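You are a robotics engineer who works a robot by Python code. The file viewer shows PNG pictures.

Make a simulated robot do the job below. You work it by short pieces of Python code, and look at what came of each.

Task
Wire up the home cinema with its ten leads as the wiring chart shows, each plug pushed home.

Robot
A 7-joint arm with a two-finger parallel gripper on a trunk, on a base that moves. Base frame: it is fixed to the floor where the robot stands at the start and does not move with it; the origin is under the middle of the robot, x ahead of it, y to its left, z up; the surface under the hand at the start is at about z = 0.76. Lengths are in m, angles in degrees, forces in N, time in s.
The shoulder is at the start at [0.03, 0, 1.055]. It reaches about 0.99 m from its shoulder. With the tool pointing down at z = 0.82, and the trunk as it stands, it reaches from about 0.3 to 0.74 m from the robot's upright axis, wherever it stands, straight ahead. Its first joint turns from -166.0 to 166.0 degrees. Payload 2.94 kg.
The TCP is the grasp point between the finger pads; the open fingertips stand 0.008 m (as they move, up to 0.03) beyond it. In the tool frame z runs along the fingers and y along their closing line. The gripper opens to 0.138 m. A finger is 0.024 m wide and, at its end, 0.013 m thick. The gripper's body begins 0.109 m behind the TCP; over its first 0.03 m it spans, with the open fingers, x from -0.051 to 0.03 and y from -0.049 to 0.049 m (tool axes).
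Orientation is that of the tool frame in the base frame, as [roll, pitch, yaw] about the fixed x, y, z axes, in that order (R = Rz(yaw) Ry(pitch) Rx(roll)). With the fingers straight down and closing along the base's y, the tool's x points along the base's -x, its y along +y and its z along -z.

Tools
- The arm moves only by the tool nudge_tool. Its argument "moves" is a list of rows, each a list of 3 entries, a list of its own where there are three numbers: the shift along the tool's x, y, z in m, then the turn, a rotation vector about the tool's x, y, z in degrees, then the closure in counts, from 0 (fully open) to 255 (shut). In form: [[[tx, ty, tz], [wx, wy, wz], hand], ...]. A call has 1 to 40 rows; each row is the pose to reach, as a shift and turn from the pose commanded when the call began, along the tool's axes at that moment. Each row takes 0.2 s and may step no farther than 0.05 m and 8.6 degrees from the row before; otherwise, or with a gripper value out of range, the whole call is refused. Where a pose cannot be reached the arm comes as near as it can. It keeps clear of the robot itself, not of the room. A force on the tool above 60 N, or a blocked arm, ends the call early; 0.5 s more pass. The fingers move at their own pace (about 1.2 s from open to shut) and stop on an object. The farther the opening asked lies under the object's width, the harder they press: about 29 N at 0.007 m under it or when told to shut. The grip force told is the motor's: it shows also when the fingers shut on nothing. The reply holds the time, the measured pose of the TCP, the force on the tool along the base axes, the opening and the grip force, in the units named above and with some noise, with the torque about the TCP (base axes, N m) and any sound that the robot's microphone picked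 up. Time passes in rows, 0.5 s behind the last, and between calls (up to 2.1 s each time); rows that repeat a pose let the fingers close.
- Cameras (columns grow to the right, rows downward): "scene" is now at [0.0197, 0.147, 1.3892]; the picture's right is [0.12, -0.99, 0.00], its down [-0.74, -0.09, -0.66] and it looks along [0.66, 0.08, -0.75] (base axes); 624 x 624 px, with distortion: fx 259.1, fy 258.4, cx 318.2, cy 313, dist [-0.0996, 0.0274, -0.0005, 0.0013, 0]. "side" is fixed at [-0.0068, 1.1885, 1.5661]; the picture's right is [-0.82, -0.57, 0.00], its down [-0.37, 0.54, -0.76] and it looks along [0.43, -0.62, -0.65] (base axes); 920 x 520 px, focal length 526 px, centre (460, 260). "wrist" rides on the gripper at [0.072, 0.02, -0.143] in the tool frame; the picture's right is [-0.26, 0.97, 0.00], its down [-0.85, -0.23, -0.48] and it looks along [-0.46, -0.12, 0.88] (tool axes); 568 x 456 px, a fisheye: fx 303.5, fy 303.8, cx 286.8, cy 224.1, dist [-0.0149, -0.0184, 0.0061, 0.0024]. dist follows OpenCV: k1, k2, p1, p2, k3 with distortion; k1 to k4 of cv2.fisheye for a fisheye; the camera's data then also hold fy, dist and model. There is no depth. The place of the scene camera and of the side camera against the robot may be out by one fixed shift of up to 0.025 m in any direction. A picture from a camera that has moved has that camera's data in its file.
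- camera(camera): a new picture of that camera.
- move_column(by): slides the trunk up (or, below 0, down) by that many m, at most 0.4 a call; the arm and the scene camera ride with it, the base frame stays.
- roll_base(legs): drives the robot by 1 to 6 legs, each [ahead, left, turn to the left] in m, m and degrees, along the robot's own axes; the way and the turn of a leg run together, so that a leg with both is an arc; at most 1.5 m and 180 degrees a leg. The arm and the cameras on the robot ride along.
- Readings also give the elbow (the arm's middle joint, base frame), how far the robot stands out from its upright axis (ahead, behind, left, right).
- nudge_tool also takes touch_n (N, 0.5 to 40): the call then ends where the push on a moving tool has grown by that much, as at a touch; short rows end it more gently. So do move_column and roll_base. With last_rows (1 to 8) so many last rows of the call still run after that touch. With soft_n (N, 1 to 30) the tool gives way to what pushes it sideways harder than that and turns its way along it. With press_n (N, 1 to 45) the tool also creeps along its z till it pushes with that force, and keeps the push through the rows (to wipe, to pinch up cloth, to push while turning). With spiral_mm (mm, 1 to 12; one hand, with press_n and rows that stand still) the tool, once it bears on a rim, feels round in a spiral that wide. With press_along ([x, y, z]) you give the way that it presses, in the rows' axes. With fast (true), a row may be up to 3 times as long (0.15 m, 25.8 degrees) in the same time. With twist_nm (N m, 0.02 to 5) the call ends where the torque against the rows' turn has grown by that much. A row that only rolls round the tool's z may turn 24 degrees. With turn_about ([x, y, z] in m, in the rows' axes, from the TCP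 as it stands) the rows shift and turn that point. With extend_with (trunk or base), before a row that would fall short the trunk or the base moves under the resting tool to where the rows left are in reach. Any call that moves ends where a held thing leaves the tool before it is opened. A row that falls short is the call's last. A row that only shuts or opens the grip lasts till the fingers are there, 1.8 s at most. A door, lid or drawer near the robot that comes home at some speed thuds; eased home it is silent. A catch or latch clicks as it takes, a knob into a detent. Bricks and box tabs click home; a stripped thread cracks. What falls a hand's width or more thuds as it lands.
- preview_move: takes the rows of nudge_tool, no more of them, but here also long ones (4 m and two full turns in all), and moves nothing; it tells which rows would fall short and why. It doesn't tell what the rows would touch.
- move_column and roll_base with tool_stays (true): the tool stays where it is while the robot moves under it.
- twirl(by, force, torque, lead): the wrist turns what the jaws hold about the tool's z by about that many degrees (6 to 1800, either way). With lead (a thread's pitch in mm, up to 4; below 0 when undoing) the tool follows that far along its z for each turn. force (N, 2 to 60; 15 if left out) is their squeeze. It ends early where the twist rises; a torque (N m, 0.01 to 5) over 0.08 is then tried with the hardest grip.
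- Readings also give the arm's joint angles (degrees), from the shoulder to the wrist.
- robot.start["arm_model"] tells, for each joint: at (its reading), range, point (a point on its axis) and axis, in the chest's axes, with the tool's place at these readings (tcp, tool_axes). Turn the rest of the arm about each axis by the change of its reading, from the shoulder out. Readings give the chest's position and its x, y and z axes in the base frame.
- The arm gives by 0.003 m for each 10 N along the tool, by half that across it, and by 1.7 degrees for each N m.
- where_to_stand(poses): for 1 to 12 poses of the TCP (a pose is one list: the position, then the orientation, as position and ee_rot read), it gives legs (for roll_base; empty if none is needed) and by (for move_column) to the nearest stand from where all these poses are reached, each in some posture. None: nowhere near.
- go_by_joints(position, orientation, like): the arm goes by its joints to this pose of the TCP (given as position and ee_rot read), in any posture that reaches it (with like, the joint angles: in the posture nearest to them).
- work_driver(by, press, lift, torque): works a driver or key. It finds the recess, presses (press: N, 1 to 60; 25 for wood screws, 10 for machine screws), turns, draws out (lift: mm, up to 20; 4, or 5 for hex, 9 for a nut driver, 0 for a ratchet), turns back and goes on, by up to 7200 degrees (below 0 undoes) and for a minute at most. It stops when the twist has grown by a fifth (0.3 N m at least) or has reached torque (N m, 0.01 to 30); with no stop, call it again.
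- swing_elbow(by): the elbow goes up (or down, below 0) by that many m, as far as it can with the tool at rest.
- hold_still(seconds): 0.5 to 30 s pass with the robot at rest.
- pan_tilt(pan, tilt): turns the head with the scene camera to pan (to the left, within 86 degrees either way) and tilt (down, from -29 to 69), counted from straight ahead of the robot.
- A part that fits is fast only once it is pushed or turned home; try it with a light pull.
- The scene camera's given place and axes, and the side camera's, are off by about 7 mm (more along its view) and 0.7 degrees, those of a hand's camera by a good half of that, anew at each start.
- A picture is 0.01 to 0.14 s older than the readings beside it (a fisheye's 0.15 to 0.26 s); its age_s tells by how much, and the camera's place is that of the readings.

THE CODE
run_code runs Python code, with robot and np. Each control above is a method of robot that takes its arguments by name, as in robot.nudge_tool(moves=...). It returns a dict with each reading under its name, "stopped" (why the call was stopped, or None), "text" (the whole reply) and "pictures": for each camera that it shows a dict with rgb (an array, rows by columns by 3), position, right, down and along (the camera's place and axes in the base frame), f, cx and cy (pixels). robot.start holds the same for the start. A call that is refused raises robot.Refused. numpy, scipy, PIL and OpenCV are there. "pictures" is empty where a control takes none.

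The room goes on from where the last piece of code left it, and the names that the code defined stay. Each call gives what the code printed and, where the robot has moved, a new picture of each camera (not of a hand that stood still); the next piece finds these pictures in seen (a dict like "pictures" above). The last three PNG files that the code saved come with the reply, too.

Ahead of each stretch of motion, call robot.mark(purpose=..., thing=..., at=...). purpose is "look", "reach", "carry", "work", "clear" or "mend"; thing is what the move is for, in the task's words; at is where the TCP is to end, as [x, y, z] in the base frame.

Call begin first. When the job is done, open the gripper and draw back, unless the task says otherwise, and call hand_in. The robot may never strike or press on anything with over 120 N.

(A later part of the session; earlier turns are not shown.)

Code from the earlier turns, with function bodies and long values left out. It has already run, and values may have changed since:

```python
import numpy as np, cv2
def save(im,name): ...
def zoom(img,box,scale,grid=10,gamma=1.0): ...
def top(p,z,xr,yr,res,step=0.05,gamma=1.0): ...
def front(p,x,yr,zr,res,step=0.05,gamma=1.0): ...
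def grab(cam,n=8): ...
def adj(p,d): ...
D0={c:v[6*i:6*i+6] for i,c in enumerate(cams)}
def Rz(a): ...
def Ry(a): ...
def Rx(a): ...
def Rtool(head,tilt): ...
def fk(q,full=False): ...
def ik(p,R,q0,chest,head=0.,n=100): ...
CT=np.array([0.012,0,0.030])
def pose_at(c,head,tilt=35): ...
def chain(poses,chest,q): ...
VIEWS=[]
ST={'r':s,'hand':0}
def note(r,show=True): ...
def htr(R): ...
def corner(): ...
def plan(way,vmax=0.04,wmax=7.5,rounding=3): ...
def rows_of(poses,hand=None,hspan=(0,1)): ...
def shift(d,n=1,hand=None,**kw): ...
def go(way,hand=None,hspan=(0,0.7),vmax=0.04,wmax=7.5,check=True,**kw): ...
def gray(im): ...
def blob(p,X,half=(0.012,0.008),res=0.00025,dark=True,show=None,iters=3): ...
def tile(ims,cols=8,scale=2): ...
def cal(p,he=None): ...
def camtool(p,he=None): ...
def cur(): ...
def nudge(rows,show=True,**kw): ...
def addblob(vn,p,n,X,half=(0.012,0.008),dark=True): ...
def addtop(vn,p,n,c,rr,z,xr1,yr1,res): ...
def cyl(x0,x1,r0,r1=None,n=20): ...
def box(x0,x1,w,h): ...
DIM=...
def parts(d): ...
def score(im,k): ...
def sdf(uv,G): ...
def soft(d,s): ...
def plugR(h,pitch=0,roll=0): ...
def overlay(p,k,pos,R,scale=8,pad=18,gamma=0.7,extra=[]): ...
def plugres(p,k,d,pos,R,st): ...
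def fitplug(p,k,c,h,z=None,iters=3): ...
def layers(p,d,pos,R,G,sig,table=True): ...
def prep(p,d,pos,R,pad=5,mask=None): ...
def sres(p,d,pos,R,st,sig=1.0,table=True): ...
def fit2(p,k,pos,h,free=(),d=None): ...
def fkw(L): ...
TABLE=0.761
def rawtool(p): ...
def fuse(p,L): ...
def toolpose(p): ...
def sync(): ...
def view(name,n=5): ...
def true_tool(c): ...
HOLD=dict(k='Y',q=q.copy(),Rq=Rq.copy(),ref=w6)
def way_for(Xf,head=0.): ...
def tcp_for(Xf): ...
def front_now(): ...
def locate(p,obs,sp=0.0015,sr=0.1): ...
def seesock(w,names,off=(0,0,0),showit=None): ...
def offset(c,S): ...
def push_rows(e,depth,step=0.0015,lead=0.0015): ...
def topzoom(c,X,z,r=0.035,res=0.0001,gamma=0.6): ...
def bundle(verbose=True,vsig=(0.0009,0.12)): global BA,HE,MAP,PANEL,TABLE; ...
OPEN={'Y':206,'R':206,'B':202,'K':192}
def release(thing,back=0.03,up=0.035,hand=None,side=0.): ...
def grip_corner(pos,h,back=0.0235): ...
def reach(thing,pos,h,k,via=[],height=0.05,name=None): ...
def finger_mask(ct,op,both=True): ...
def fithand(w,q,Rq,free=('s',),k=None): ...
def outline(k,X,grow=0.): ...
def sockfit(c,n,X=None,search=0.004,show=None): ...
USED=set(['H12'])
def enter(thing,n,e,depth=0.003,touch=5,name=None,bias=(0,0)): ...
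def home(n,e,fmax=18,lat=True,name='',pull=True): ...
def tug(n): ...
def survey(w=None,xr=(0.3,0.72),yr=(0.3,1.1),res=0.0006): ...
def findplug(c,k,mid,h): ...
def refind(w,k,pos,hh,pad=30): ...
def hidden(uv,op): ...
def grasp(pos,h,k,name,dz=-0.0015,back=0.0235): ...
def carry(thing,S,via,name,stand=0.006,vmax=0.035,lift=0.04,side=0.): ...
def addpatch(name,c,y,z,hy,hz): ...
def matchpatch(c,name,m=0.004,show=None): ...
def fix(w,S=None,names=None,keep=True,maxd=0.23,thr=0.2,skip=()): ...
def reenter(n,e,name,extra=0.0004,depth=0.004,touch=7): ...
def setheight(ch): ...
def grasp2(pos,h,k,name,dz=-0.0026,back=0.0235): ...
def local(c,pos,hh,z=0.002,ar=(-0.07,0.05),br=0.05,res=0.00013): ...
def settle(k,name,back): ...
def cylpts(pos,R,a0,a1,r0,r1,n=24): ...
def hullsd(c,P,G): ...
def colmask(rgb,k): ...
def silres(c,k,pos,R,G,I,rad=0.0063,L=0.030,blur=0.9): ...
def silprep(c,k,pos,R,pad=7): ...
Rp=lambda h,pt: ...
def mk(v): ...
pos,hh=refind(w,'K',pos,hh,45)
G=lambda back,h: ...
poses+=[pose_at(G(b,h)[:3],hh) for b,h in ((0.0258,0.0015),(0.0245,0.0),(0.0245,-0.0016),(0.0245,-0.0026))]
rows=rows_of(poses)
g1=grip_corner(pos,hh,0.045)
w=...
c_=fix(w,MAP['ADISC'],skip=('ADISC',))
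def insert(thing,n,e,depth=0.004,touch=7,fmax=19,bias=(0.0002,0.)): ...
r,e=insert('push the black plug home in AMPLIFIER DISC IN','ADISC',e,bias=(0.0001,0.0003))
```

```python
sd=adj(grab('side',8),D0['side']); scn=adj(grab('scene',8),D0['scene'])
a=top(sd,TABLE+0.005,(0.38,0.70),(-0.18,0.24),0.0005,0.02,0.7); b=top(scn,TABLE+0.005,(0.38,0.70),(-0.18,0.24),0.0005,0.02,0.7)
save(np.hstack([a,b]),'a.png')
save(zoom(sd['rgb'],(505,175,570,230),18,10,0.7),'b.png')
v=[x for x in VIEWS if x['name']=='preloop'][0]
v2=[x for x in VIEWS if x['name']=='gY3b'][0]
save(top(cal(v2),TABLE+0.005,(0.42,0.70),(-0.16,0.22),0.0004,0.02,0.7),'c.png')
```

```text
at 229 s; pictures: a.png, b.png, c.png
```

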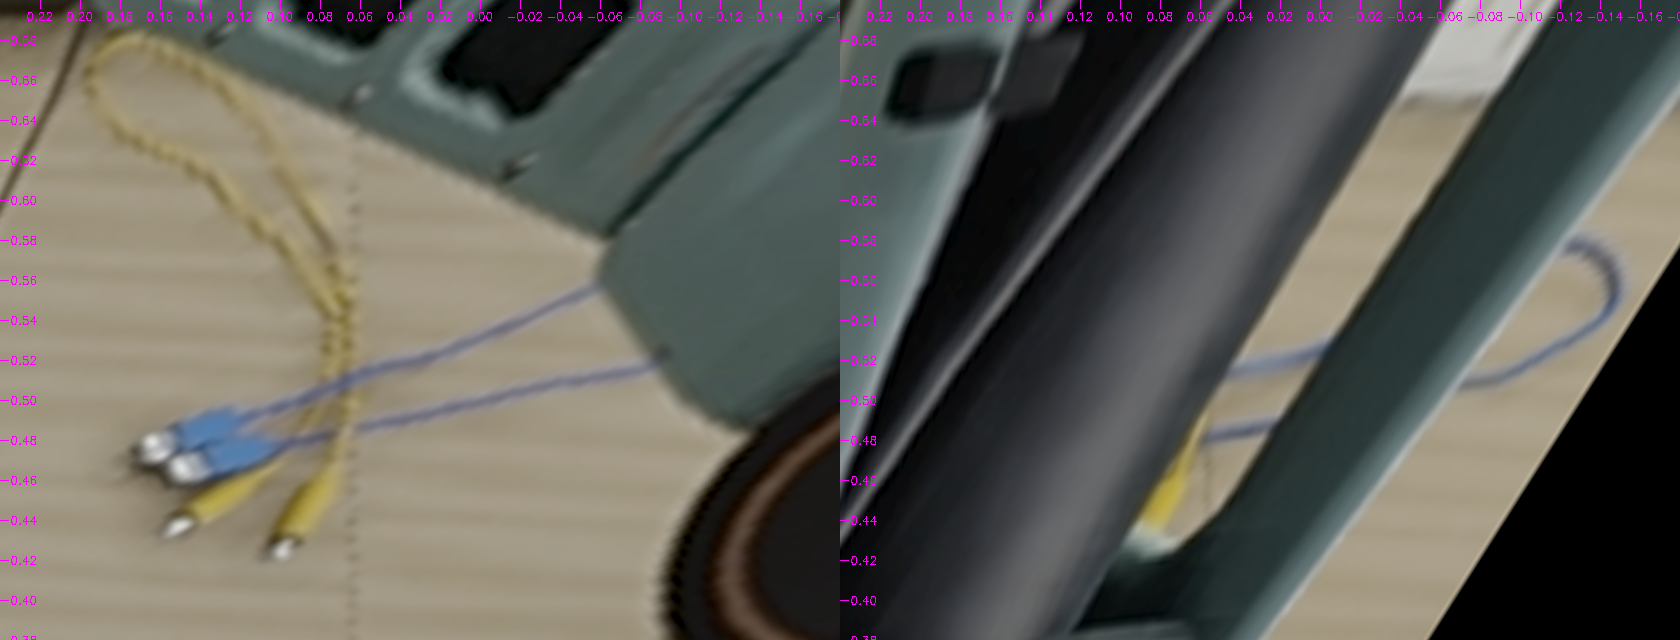

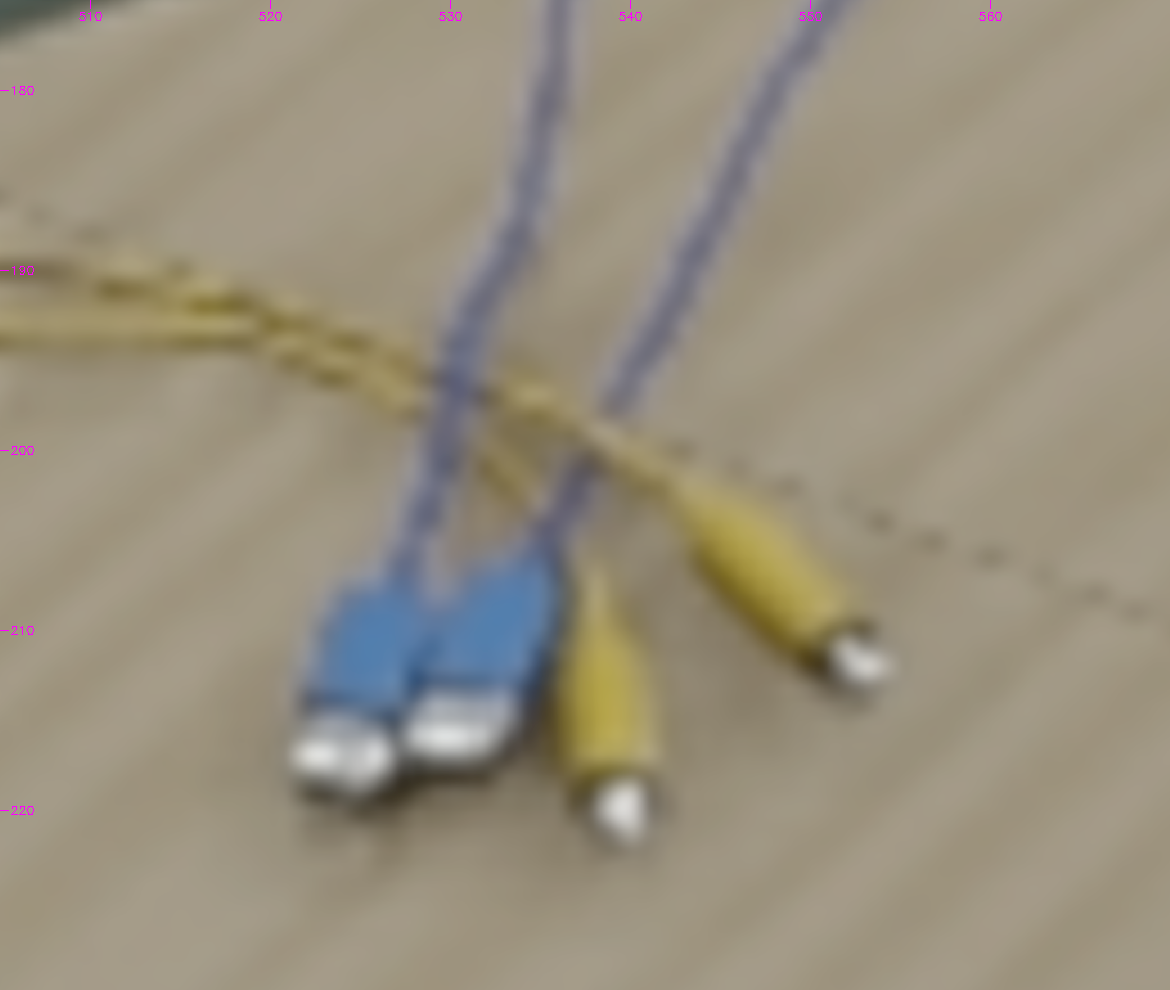

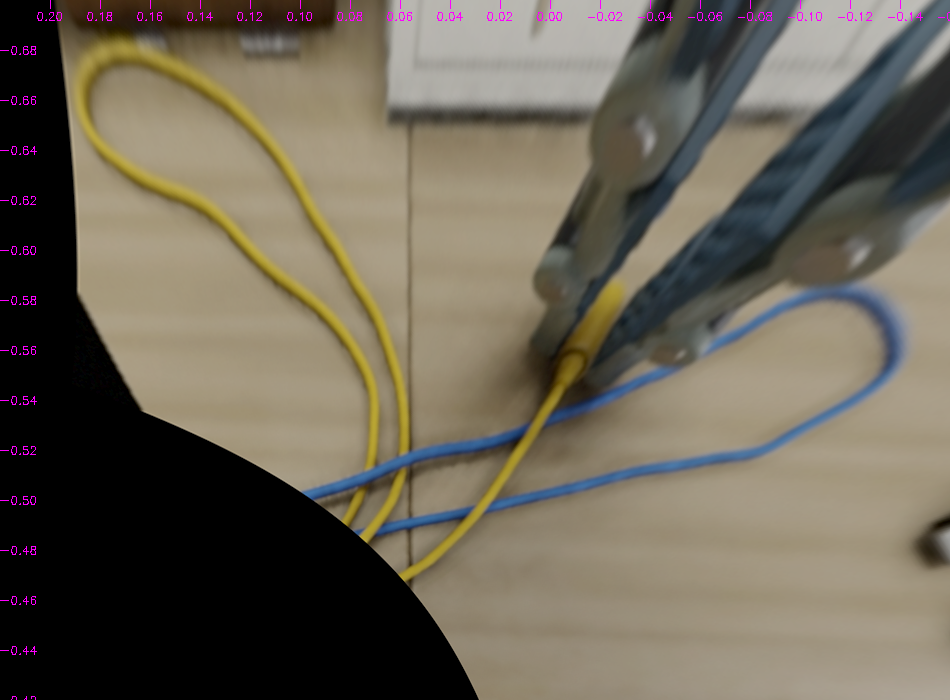

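```python
pos,hh=findplug(sd,'Y',np.array([0.447,0.086]),150)
p,R=cur(); cn=corner()
robot.mark(purpose='clear',thing='black plug in AMPLIFIER DISC IN',at=[float(x) for x in pose_at([0.545,0.49,0.885],0)[0]])
rows=[[[0.,0.,0.],[0.,0.,0.],OPEN['K']]]; ST['hand']=OPEN['K']
rows+=rows_of(plan([(cn[0]-0.035,cn[1]-0.006,cn[2]+0.03,0,35),(0.545,0.49,0.885,8,35)],0.035))
nudge(rows); w=view('afterADISC',4)
g=grip_corner(pos,hh)
robot.mark(purpose='reach',thing='plug of the yellow lead (9 V)',at=[float(x) for x in pose_at([g[0],g[1],TABLE],hh)[0]])
note(robot.roll_base(legs=[[0,-0.145,0]])); ST['stand']+=1; sync(); print(ST['r']['robot x, y, heading'])
w=reach('plug of the yellow lead (9 V)',pos,hh,'Y',via=[(0.49,0.19,0.875,85,35)],name='preY2a')
pos,hh=refind(w,'Y',pos,hh,45)
save(top(cal(w),TABLE+0.005,(0.38,0.58),(-0.02,0.22),0.00025,0.02,0.7),'b.png')
```

```text
plug Y [0.4284 0.0985 0.7662] 149.5 rms 6.9
t 231.7 stop None pos [0.5349, 0.4887, 0.9175] rot [179.7, 34.9, -172.0] F [-0.7, -0.5, -0.2] T [0.0, -0.01, 0.01] open 0.0329 0.1 q [-3.0, 1.0, -5.1, 115.3, 11.9, 29.8, -18.2]
   > joints allow a turn about the tool's z of: [190.0, -150.0]
   > stops so far: 1
   corner [0.5425 0.4891 0.8856] head,tilt [ 8.09 34.9 ] roll 0.26
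t 233.5 stop None pos [0.5352, 0.3436, 0.9187] rot [179.7, 34.8, -172.0] F [-1.1, 0.3, -0.1] T [0.0, -0.01, -0.02] open 0.0329 0.1 q [-3.0, 1.0, -5.1, 115.2, 12.0, 29.9, -18.3]
   > stops so far: 1
[-0.0175, 0.3272, 0.5]
t 238.3 stop None pos [0.4539, 0.0837, 0.8385] rot [-179.9, 34.9, -30.2] F [0.5, -0.4, 0.9] T [-0.01, -0.01, -0.02] open 0.026 0.0 q [36.1, 54.9, 15.9, 45.5, -9.1, 115.6, -173.3]
   > joints allow a turn about the tool's z of: [350.0, 0.0]
   > stops so far: 1
   corner [0.4491 0.0874 0.8081] head,tilt [149.67  34.95] roll -0.13
  plug Y [0.4326 0.0986 0.7662] 151.7 rms 6.1
at 238 s; pictures: scene, wrist, side, a.png, b.png
```

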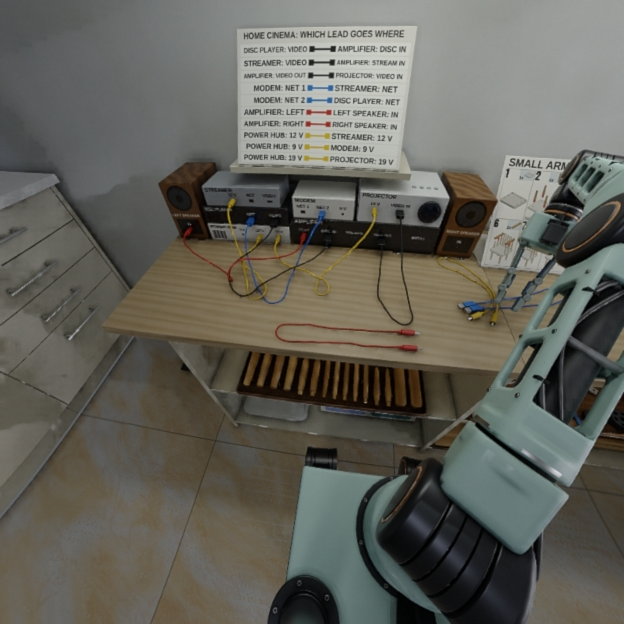

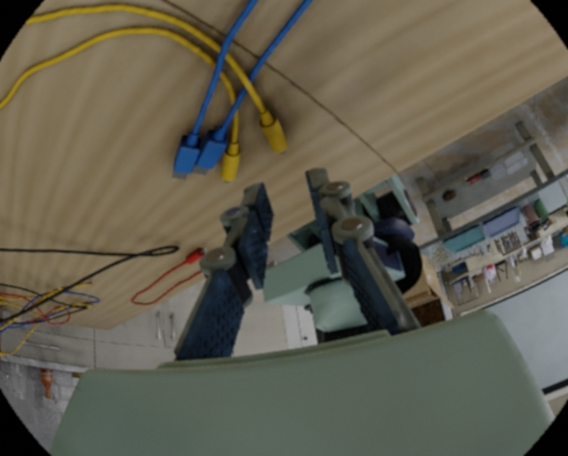

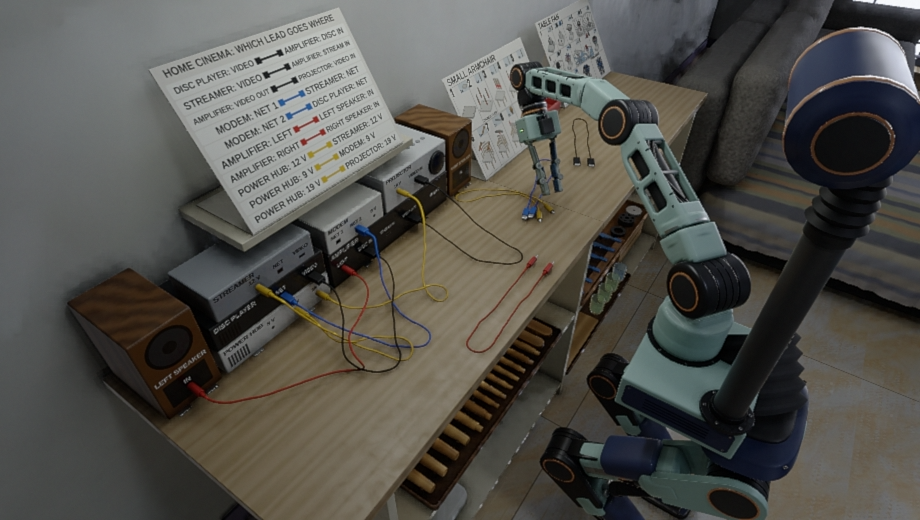

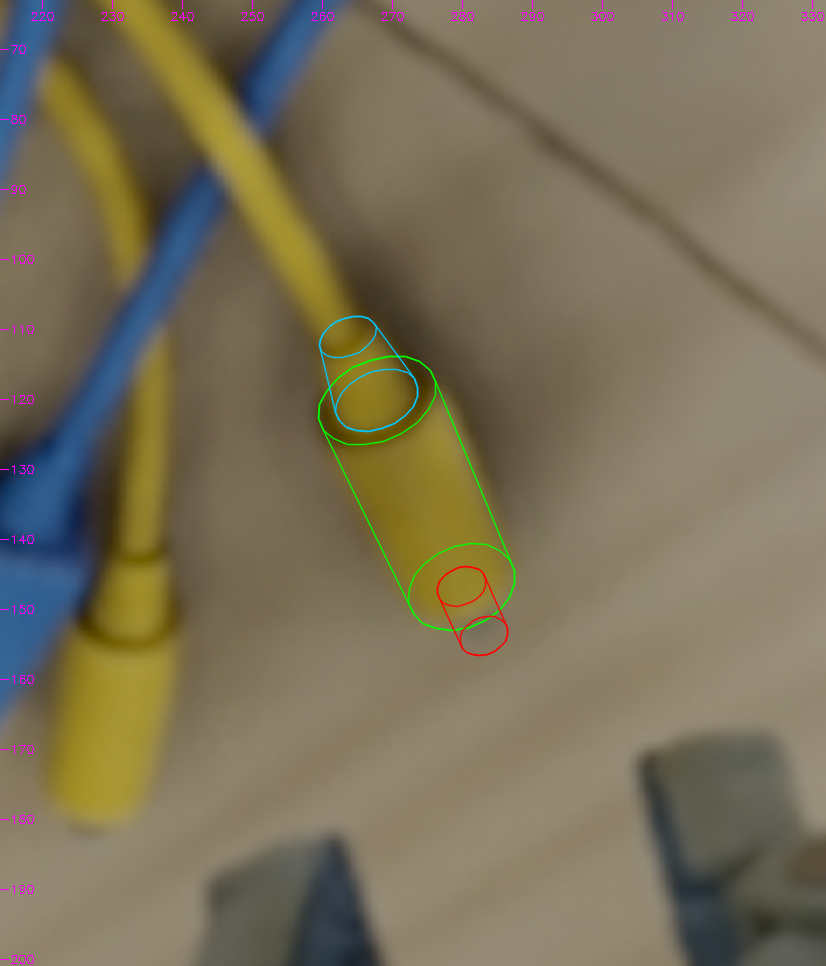

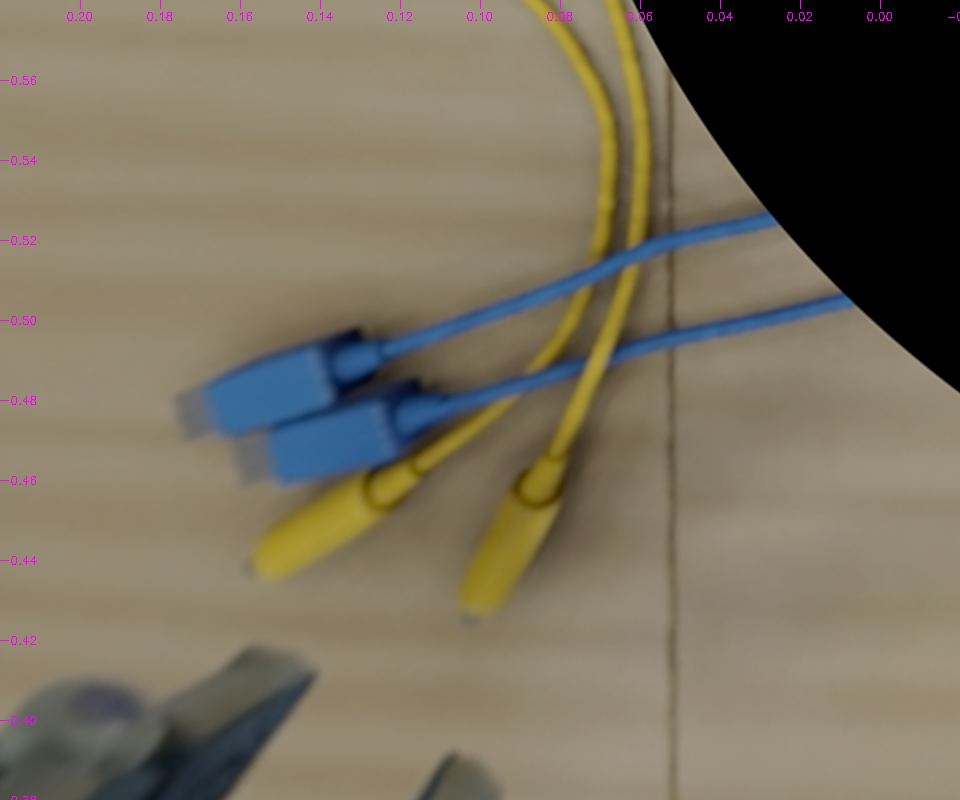

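```python
def grasp3(pos,h,k,name,hand=None,back=0.0245,left=0.,dz=-0.0026,hgrip=None):
    hg=h if hgrip is None else hgrip
    g=grip_corner(pos,h,back)+Rz(h)[:,1]*left; z=TABLE+dz
    poses=plan([(g[0],g[1],z+0.024,hg,35),(g[0],g[1],z+0.004,hg,35)],0.018,ease=False)
    poses+=[(poses[-1][0]-[0,0,a],poses[-1][1]) for a in (0.0028,0.004)]
    rows=rows_of(poses)
    if hand is not None:
        for r_ in rows: r_[2]=hand
    pv=robot.preview_move(moves=rows)
    if 'every row is in reach' not in pv['text']: raise RuntimeError(pv['text'])
    rows.append([rows[-1][0],rows[-1][1],255])
    r=nudge(rows); w=settle(k,name,back)
    if abs(r['opening']-DIM[k]['w'])>0.0025: raise RuntimeError('odd opening')
    return w
w=grasp3(pos,hh,'Y','gY2a',hand=216,back=0.025,left=0.0012,hgrip=150.)
```

```text
t 240.4 stop None pos [0.461, 0.0824, 0.7913] rot [-179.9, 35.0, -29.6] F [0.0, -0.5, 0.1] T [0.0, 0.0, 0.0] open 0.013 28.7 q [36.9, 58.4, 17.8, 47.3, -11.3, 110.8, -172.9]
   > joints allow a turn about the tool's z of: [360.0, 0.0]
   > stops so far: 1
   corner [0.4548 0.0846 0.7593] head,tilt [150.16  34.99] roll -0.10
  in hand {'s': np.float64(2.17)} rms 16.2
  corner is 27.2 mm behind the front
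  axis height 7.7 -> 7.1
at 240 s; pictures: scene, wrist, side, g.png
```

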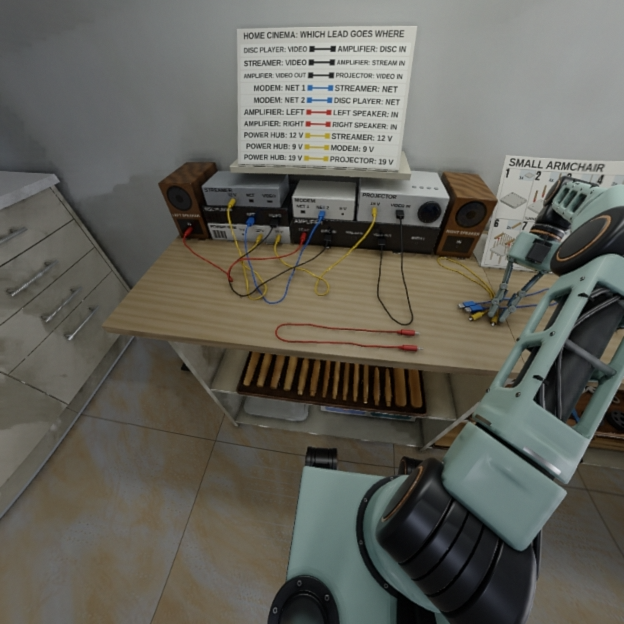

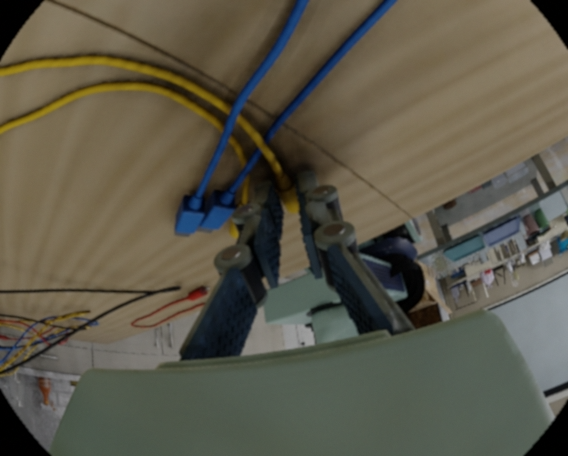

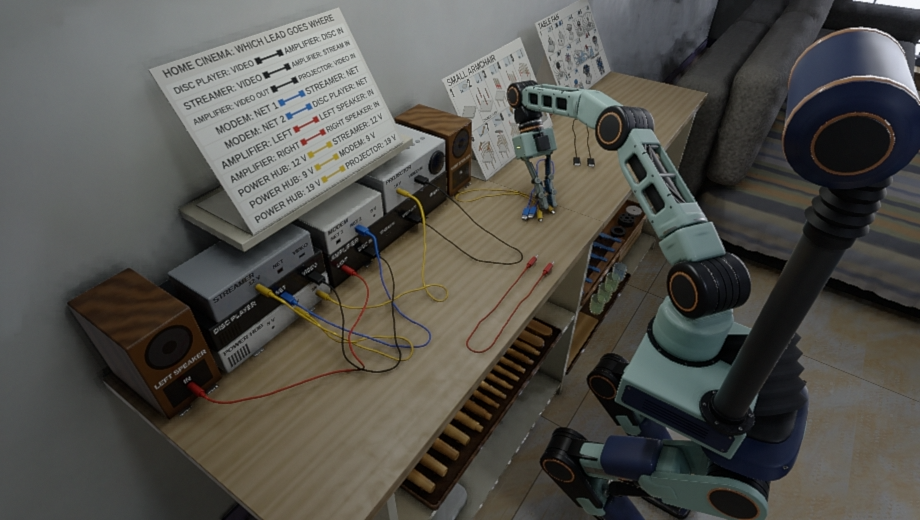

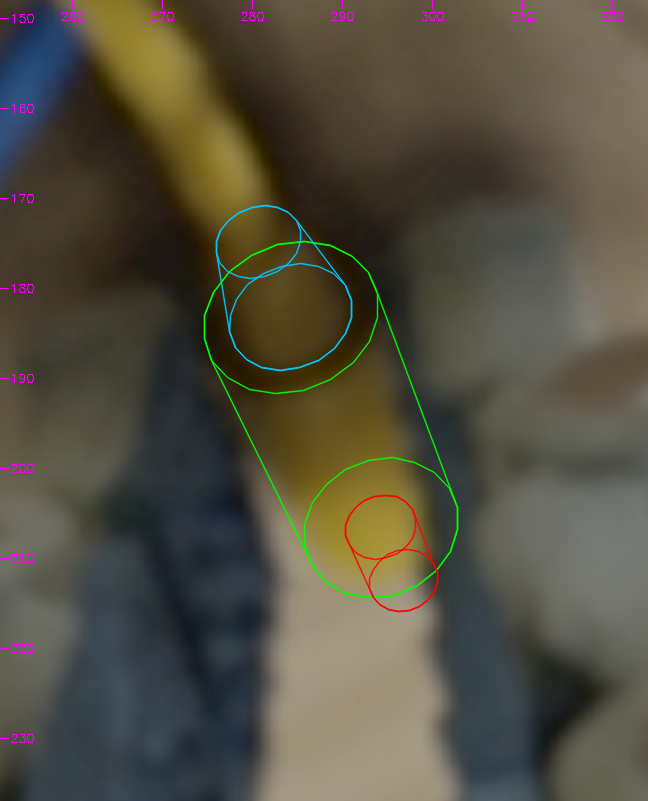

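```python
def setq(along,height):
    q=CT+HOLD['Rq'][:,0]*along+HOLD['Rq'][:,2]*height; q[1]=0; HOLD['q']=q
print((HOLD['q']-CT)@HOLD['Rq']*1e3); setq(0.0267,0.0072)
w=carry('yellow plug to MODEM 9 V',MAP['M9'],[(0.45,0.10,0.85,135,35),(0.47,0.19,0.915,90,35),(0.50,0.33,0.93,45,35),(0.555,0.46,0.915,8,35)],'preM9',lift=0.03)
c_=fix(w,MAP['M9'],skip=('M9',)); e=offset(c_,MAP['M9'])
sd=adj(grab('side',6),D0['side']); save(top(sd,TABLE+0.005,(0.36,0.70),(-0.22,0.45),0.0005,0.05,0.7),'a.png')
```

```text
[28.1603  0.0135  7.1   ]
Traceback (most recent call last):
  File "code105", line 4, in <module>
    w=carry('yellow plug to MODEM 9 V',MAP['M9'],[(0.45,0.10,0.85,135,35),(0.47,0.19,0.915,90,35),(0.50,0.33,0.93,45,35),(0.555,0.46,0.915,8,35)],'preM9',lift=0.03)
  File "code54", line 35, in carry
    if 'every row is in reach' not in pv['text']: raise RuntimeError(pv['text'])
                                                  ^^^^^^^^^^^^^^^^^^^^^^^^^^^^^^
RuntimeError: would fall short: row 3, 4 (row 3: joint 6, 7 at its end (1 is at the shoulder); short by 0.018 m and 4.0 degrees; another posture of the arm reaches the last pose; with extend_with the robot looks for a place from which the rows are in reach)
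at 240 s; pictures: scene, wrist, side
```

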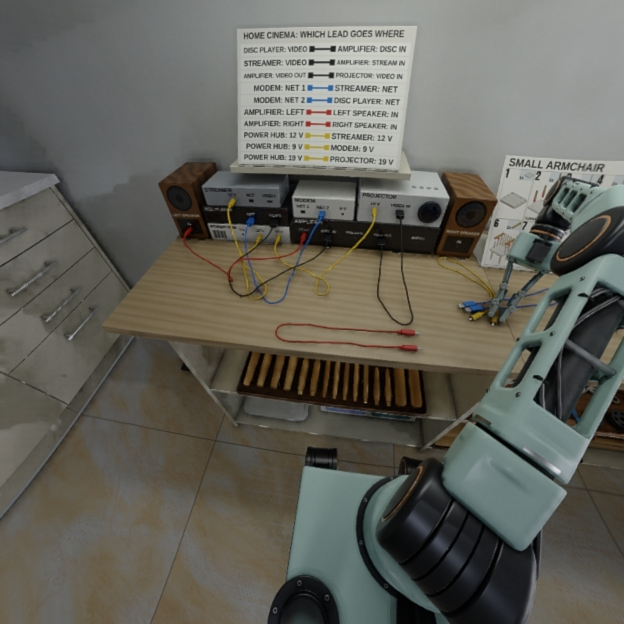

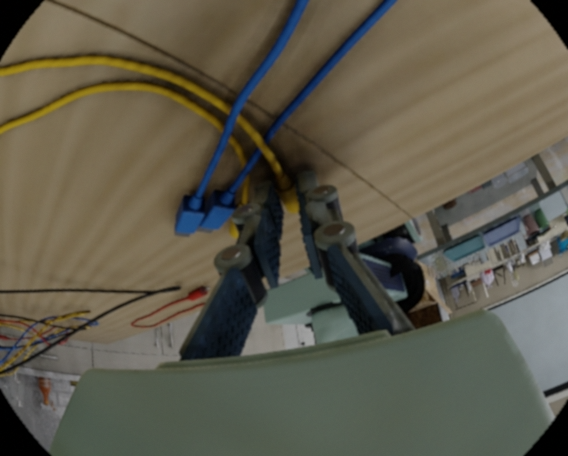

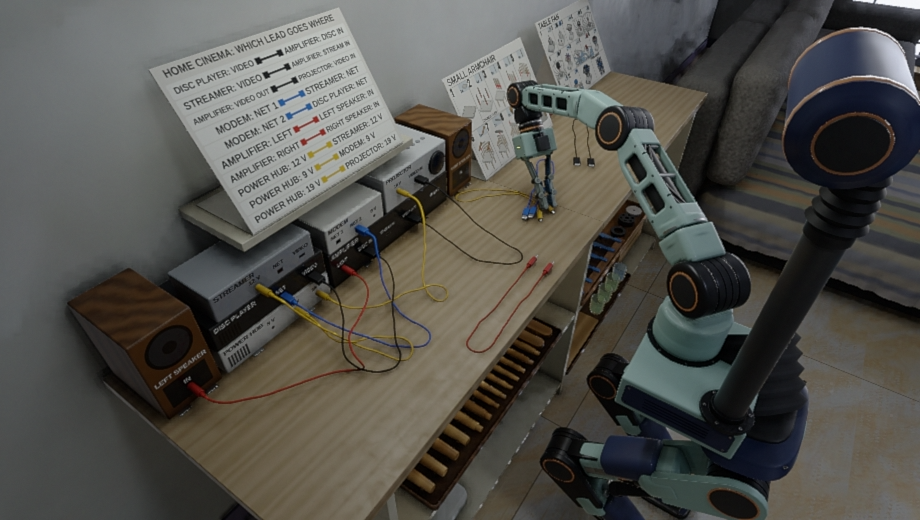

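```python
cn=corner()
w=carry('yellow plug to MODEM 9 V',MAP['M9'],[(cn[0],cn[1],cn[2]+0.025,148,33),(0.452,0.10,0.84,132,25),(0.47,0.19,0.91,88,27),(0.50,0.33,0.93,45,33),(0.555,0.46,0.915,8,35)],'preM9',lift=0)
c_=fix(w,MAP['M9'],skip=('M9',)); e=offset(c_,MAP['M9'])
sd=adj(grab('side',6),D0['side']); save(top(sd,TABLE+0.005,(0.36,0.70),(-0.22,0.45),0.0005,0.05,0.7),'a.png')
```

```text
t 246.1 stop None pos [0.647, 0.4872, 0.8971] rot [-179.6, 34.6, -179.9] F [0.0, -0.3, -0.4] T [-0.05, -0.02, 0.02] open 0.013 29.3 q [-1.5, 23.5, 21.6, 90.6, -32.9, 38.3, 40.3]
   > joints allow a turn about the tool's z of: [200.0, -230.0]
   > stops so far: 1
   corner [0.6533 0.4865 0.8653] head,tilt [-0.16 34.64] roll -0.41
  nose-socket mm [-3.98  0.26 -2.4 ] plug roll,pitch(down+),yaw [-0.31  0.35 -0.16]
  shift mm [-0.23 -0.36  0.02] deg [-0.02 -0.    0.01] px {'MN1': (-0.0, 0.0), 'SVID': (0.0, -0.0)}
  nose-socket mm [-4.2  -0.1  -2.37] plug roll,pitch(down+),yaw [-0.33  0.35 -0.15]
at 246 s; pictures: scene, wrist, side, f.png, g.png, a.png
```

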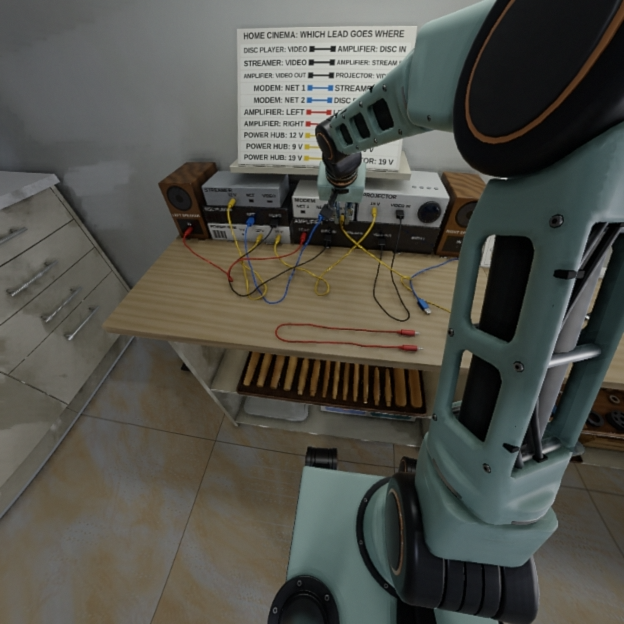

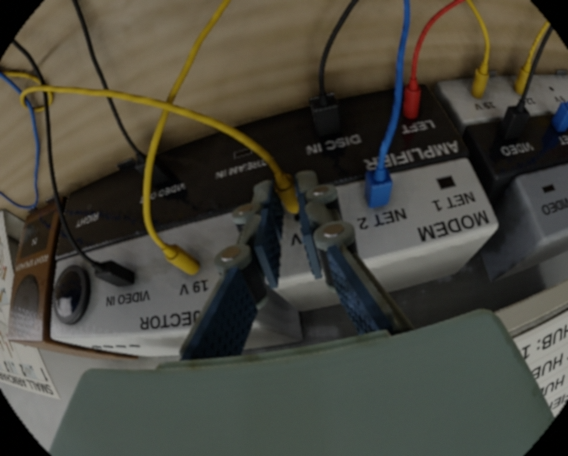

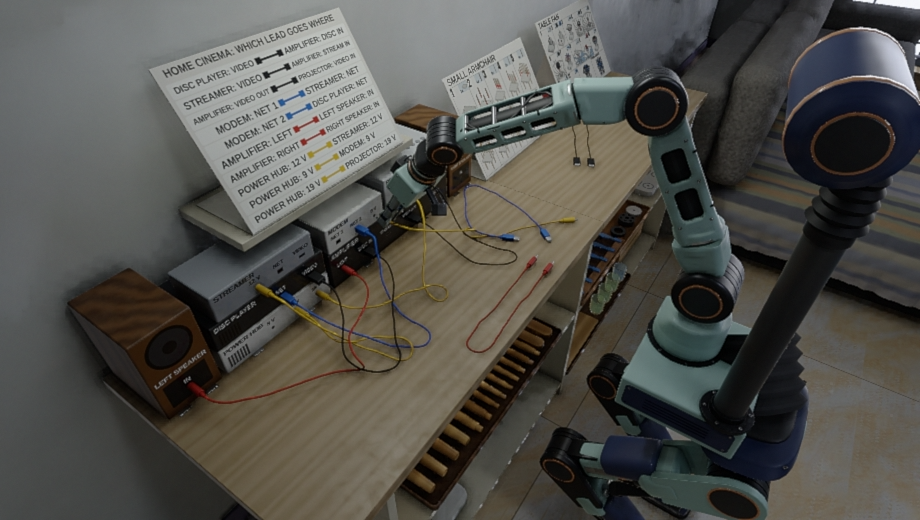

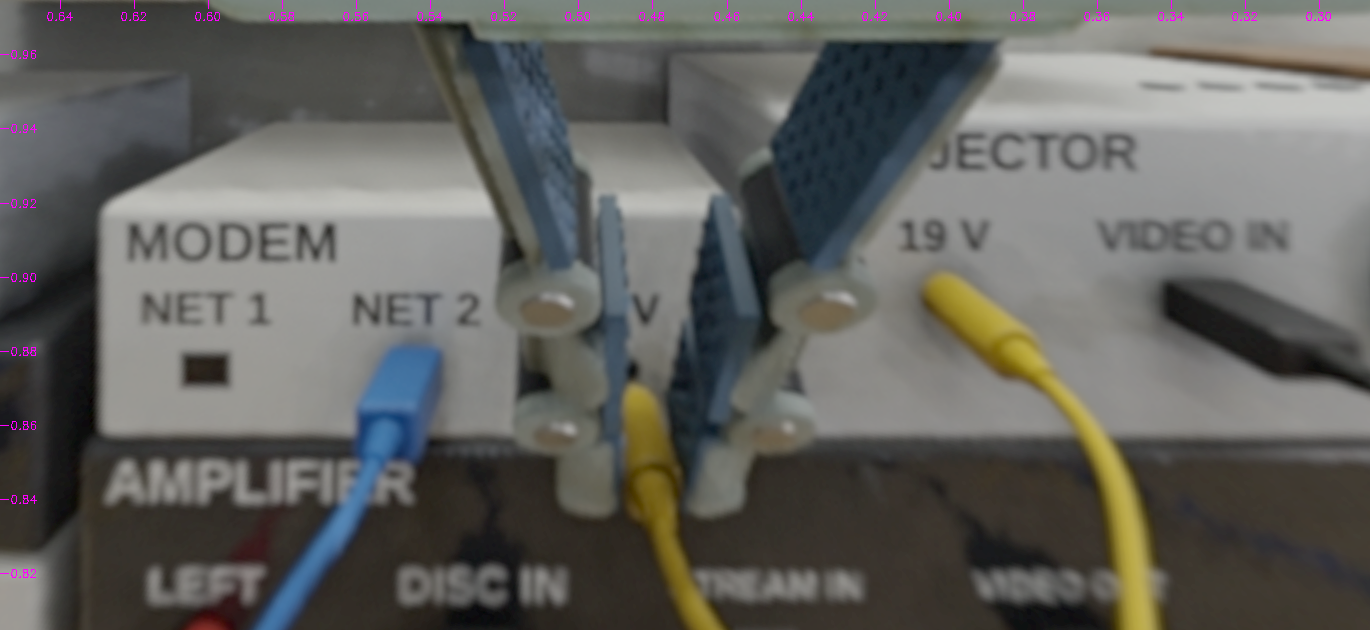

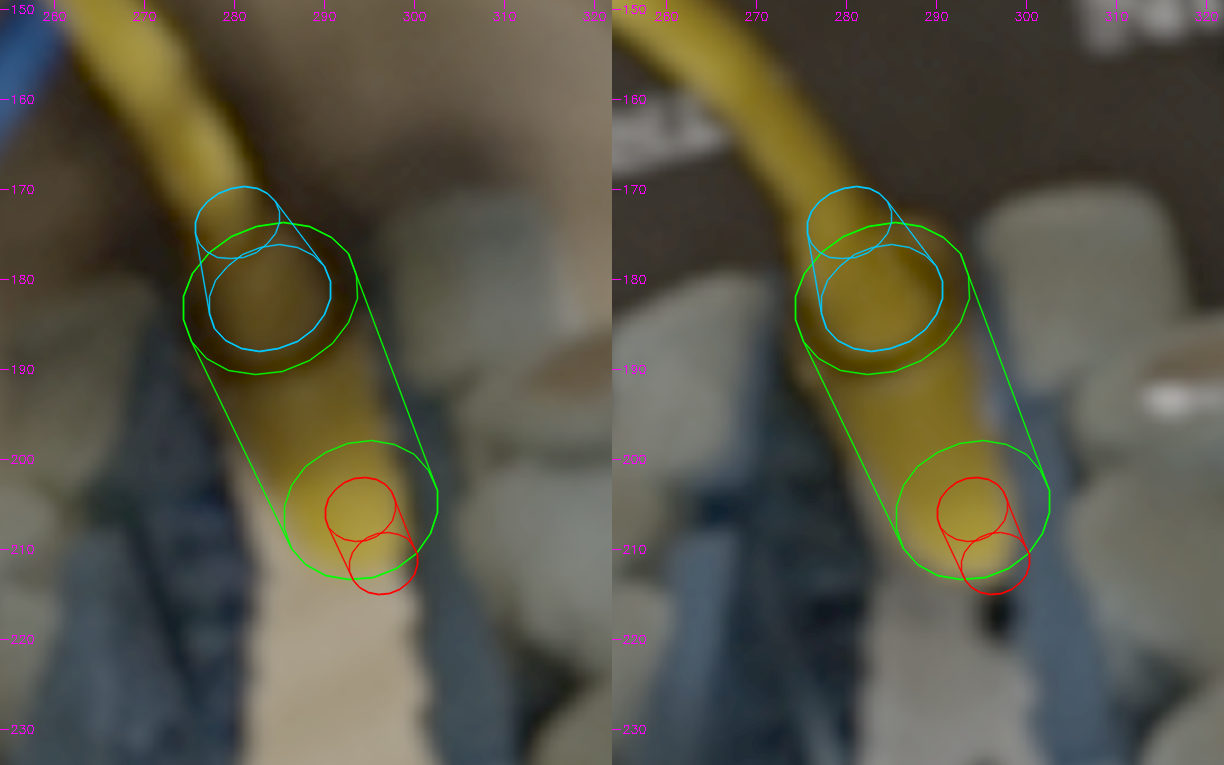

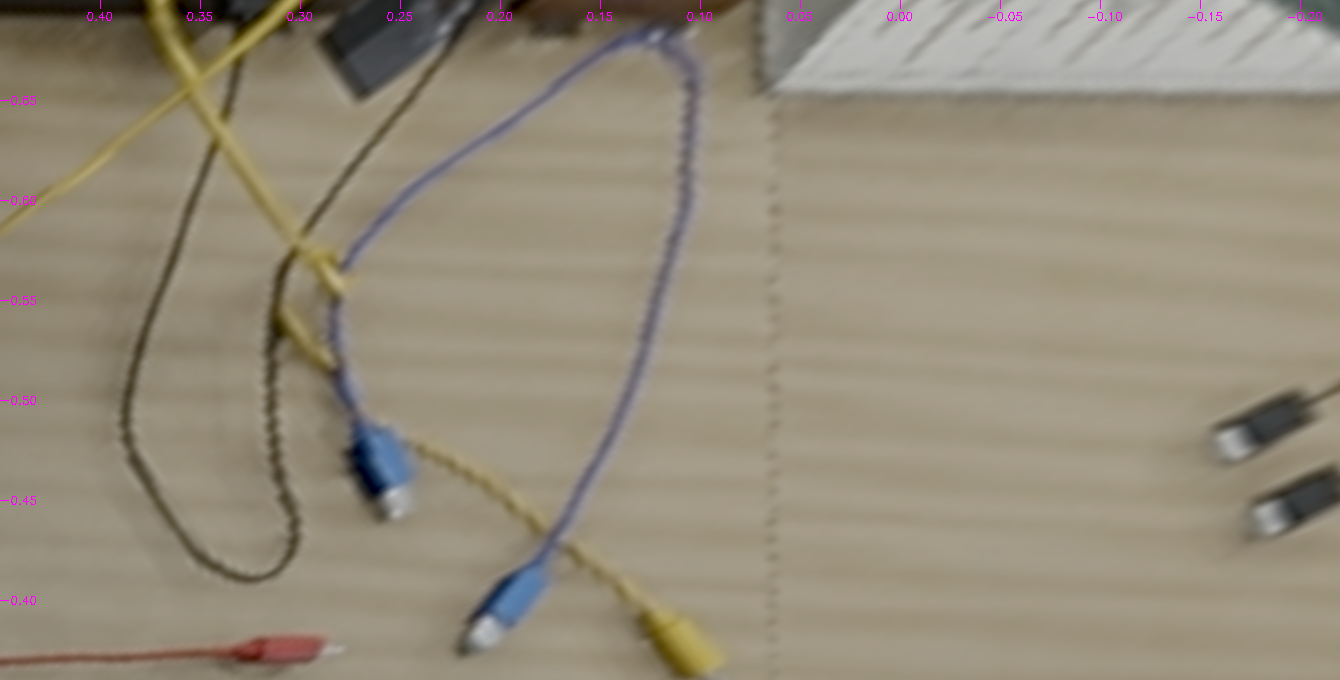

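```python
va=[x for x in VIEWS if x['name']=='afterADISC'][0]
ca=fix(va,names=['M9','MN1','SVID','SNET','ASTR','ARIGHT','H9'],keep=False)
save(front(ca,PANEL,(0.1,0.85),(0.75,0.96),0.0005,0.02,0.6),'f.png')
print(MAP.keys())
```

```text
shift mm [-0.11  0.78  0.98] deg [-0.02 -0.05  0.08] px {'M9': (-0.0, 0.1), 'MN1': (0.0, 0.1), 'SVID': (0.0, -0.0), 'SNET': (0.0, -0.0), 'ARIGHT': (0.0, -0.1), 'H9': (-0.1, -0.0)}
dict_keys(['S12', 'SNET', 'SVID', 'H9', 'H12', 'H19', 'MN1', 'MN2', 'PVID', 'M9', 'P19', 'pY1a', 'pY1b', 'pK1a', 'pK1b', 'pR1a', 'pR1b', 'pB1a', 'pB1b', 'pR2a', 'pR2b', 'pK2b', 'pK2a', 'pB2a', 'pB2b', 'pY2a', 'pY2b', 'pY3a', 'pY3b', 'pK3a', 'pK3b', 'DNET', 'DVID', 'ALEFT', 'ADISC', 'ASTR', 'AVOUT', 'LS', 'ARIGHT', 'RS', 'plateR', 'plateRU', 'KER', 'grille', 'POWER', 'tSTREAM', 'tRIGHT'])
at 246 s; pictures: s.png, f.png
```

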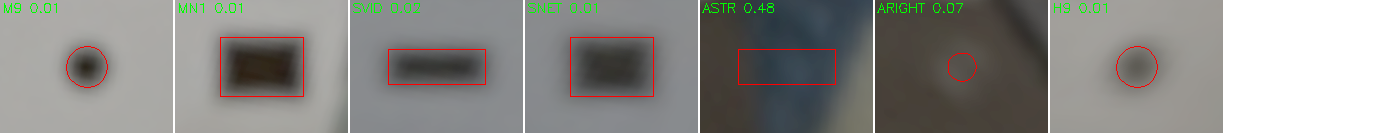

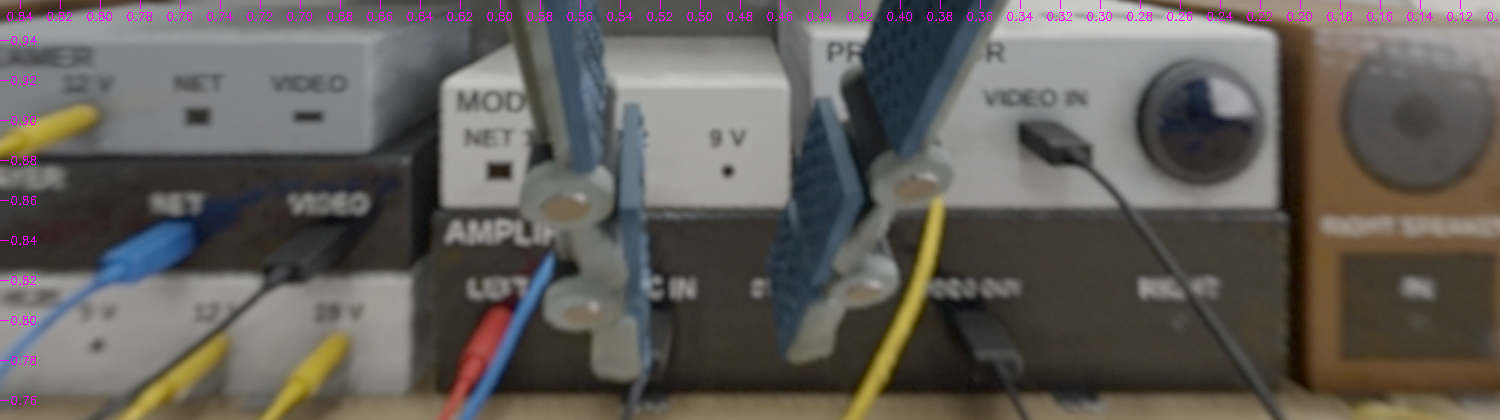

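```python
addpatch('tVIDIN',ca,0.333,0.9115,0.029,0.007)
addpatch('t9V',ca,0.486,0.8915,0.013,0.007)
addpatch('tSNET',ca,0.751,0.918,0.016,0.007)
addpatch('tSVID',ca,0.696,0.918,0.021,0.007)
c_=fix(w,MAP['M9'],skip=('M9','t9V'),keep=False); e=offset(c_,MAP['M9'])
addpatch('tNET2',c_,0.544,0.8915,0.019,0.007); addpatch('tNET1',c_,0.600,0.8915,0.02,0.007); addpatch('t19V',c_,0.401,0.911,0.015,0.007)
addpatch('tMODEM',c_,0.593,0.909,0.031,0.007); addpatch('tDISCIN',c_,0.526,0.8165,0.025,0.007)
uv,Xb,sc=sockfit(c_,'M9',search=0.003); print(Xb-MAP['M9'],sc)
```

```text
shift mm [-0.85 -0.3   0.3 ] deg [-0.06 -0.01 -0.07] px {'MN1': (0.1, 0.0), 'SVID': (-0.0, -0.0), 'tVIDIN': (-0.0, 0.0)}
  nose-socket mm [-4.85 -0.38 -2.06] plug roll,pitch(down+),yaw [-0.37  0.35 -0.23]
[ 0.     -0.0013 -0.0003] 0.3784122240900491
at 246 s; pictures: none, as the robot has not moved
```

```python
S=MAP['M9']; thing='push the yellow plug home in MODEM 9 V'
robot.mark(purpose='work',thing=thing,at=tcp_for(S))
p,R=cur(); d=np.r_[0.0005,-e[1]+0.0001,-e[2]*0.95]
nudge(rows_of([(p+d*[a,b,b],R) for a,b in ((0.5,0.7),(1,1),(1,1))]),show=False)
w=view('nearM9',4); c_=fix(w,S,skip=('M9','t9V'),keep=False); e=offset(c_,S)
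_fix=fix
def fix(w,S=None,names=None,keep=True,maxd=0.23,thr=0.2,skip=()):
    lab={'M9':'t9V','MN1':'tNET1','SNET':'tSNET','SVID':'tSVID','ASTR':'tSTREAM','ARIGHT':'tRIGHT'}
    return _fix(w,S,names,keep,maxd,thr,tuple(skip)+tuple(lab[n] for n in skip if n in lab))
r,e=insert(thing,'M9',e); print(USED)
```

```text
shift mm [-0.74 -0.1   0.21] deg [-0.06 -0.   -0.07] px {'MN1': (0.1, 0.0), 'SVID': (-0.1, -0.0), 'tVIDIN': (-0.0, 0.0), 'tNET2': (-0.0, -0.0), 'tNET1': (0.0, 0.0), 't19V': (0.0, 0.0), 'tMODEM': (-0.0, 0.0), 'tDISCIN': (-0.0, 0.0)}
  nose-socket mm [-4.73 -0.28 -1.04] plug roll,pitch(down+),yaw [-0.37  0.33 -0.22]
t 248.3 stop None pos [0.6545, 0.4874, 0.9004] rot [-179.4, 34.6, -179.9] F [-2.7, 0.1, 0.1] T [-0.05, 0.07, -0.05] open 0.013 28.6 q [-1.5, 24.7, 21.7, 88.2, -32.6, 39.5, 39.4]
   > joints allow a turn about the tool's z of: [190.0, -230.0]
   > stops so far: 1
   corner [0.6617 0.4868 0.8686] head,tilt [-0.22 34.57] roll -0.49
  shift mm [-1.6  -0.47  0.04] deg [-0.03  0.02 -0.07] px {'MN1': (0.0, 0.1), 'SVID': (-0.0, -0.0), 'tVIDIN': (-0.0, -0.0), 'tNET2': (0.0, -0.1), 'tNET1': (0.0, -0.0), 't19V': (-0.0, 0.0), 'tMODEM': (-0.0, 0.1), 'tDISCIN': (-0.0, -0.0)}
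  nose-socket mm [ 2.8  -0.22  0.9 ] plug roll,pitch(down+),yaw [-0.42  0.43 -0.3 ]
t 250.1 stop None pos [0.6616, 0.4878, 0.8983] rot [-179.4, 33.8, -179.9] F [-15.7, -2.0, 1.6] T [0.0, 0.31, 0.01] open 0.013 29.3 q [-1.6, 26.6, 21.8, 85.5, -32.1, 41.1, 38.2]
   > joints allow a turn about the tool's z of: [190.0, -230.0]
   > heard: snap
   > stops so far: 1
   corner [0.668  0.4879 0.8669] head,tilt [-0.2  33.82] roll -0.51
  shift mm [-0.31 -0.73  1.33] deg [-0.15 -0.08 -0.2 ] px {'MN1': (0.1, 0.1), 'SVID': (-0.0, -0.0), 'tVIDIN': (-0.1, 0.0), 'tNET2': (0.0, -0.0), 'tNET1': (-0.0, -0.0), 't19V': (0.0, -0.0), 'tMODEM': (0.0, 0.0), 'tDISCIN': (-0.0, 0.0)}
  nose-socket mm [10.56  0.06  0.31] plug roll,pitch(down+),yaw [-0.56  1.09 -0.41]
t 250.9 stop None pos [0.6615, 0.4884, 0.8989] rot [-179.5, 34.7, -179.9] F [4.6, -1.7, -1.0] T [-0.05, -0.13, -0.05] open 0.013 28.9 q [-1.8, 25.6, 21.3, 87.3, -32.8, 39.2, 39.3]
   > joints allow a turn about the tool's z of: [190.0, -230.0]
   > stops so far: 1
   corner [0.6684 0.4876 0.8671] head,tilt [-0.14 34.78] roll -0.40
  shift mm [ 0.2  -0.58  0.47] deg [-0.14  0.16 -0.11] px {'MN1': (0.1, 0.0), 'SVID': (-0.1, 0.0), 'tVIDIN': (-0.0, 0.1), 'tNET2': (0.0, 0.0), 'tNET1': (-0.0, -0.0), 't19V': (0.1, 0.0), 'tMODEM': (-0.0, 0.1), 'tDISCIN': (-0.1, -0.3)}
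  nose-socket mm [10.98  0.2  -0.53] plug roll,pitch(down+),yaw [-0.44  0.37 -0.25]
{'DNET', 'P19', 'DVID', 'H12', 'AVOUT', 'MN2', 'ALEFT', 'H19', 'ADISC', 'S12', 'PVID', 'LS', 'M9'}
at 251 s; pictures: scene, wrist, side, g.png
```

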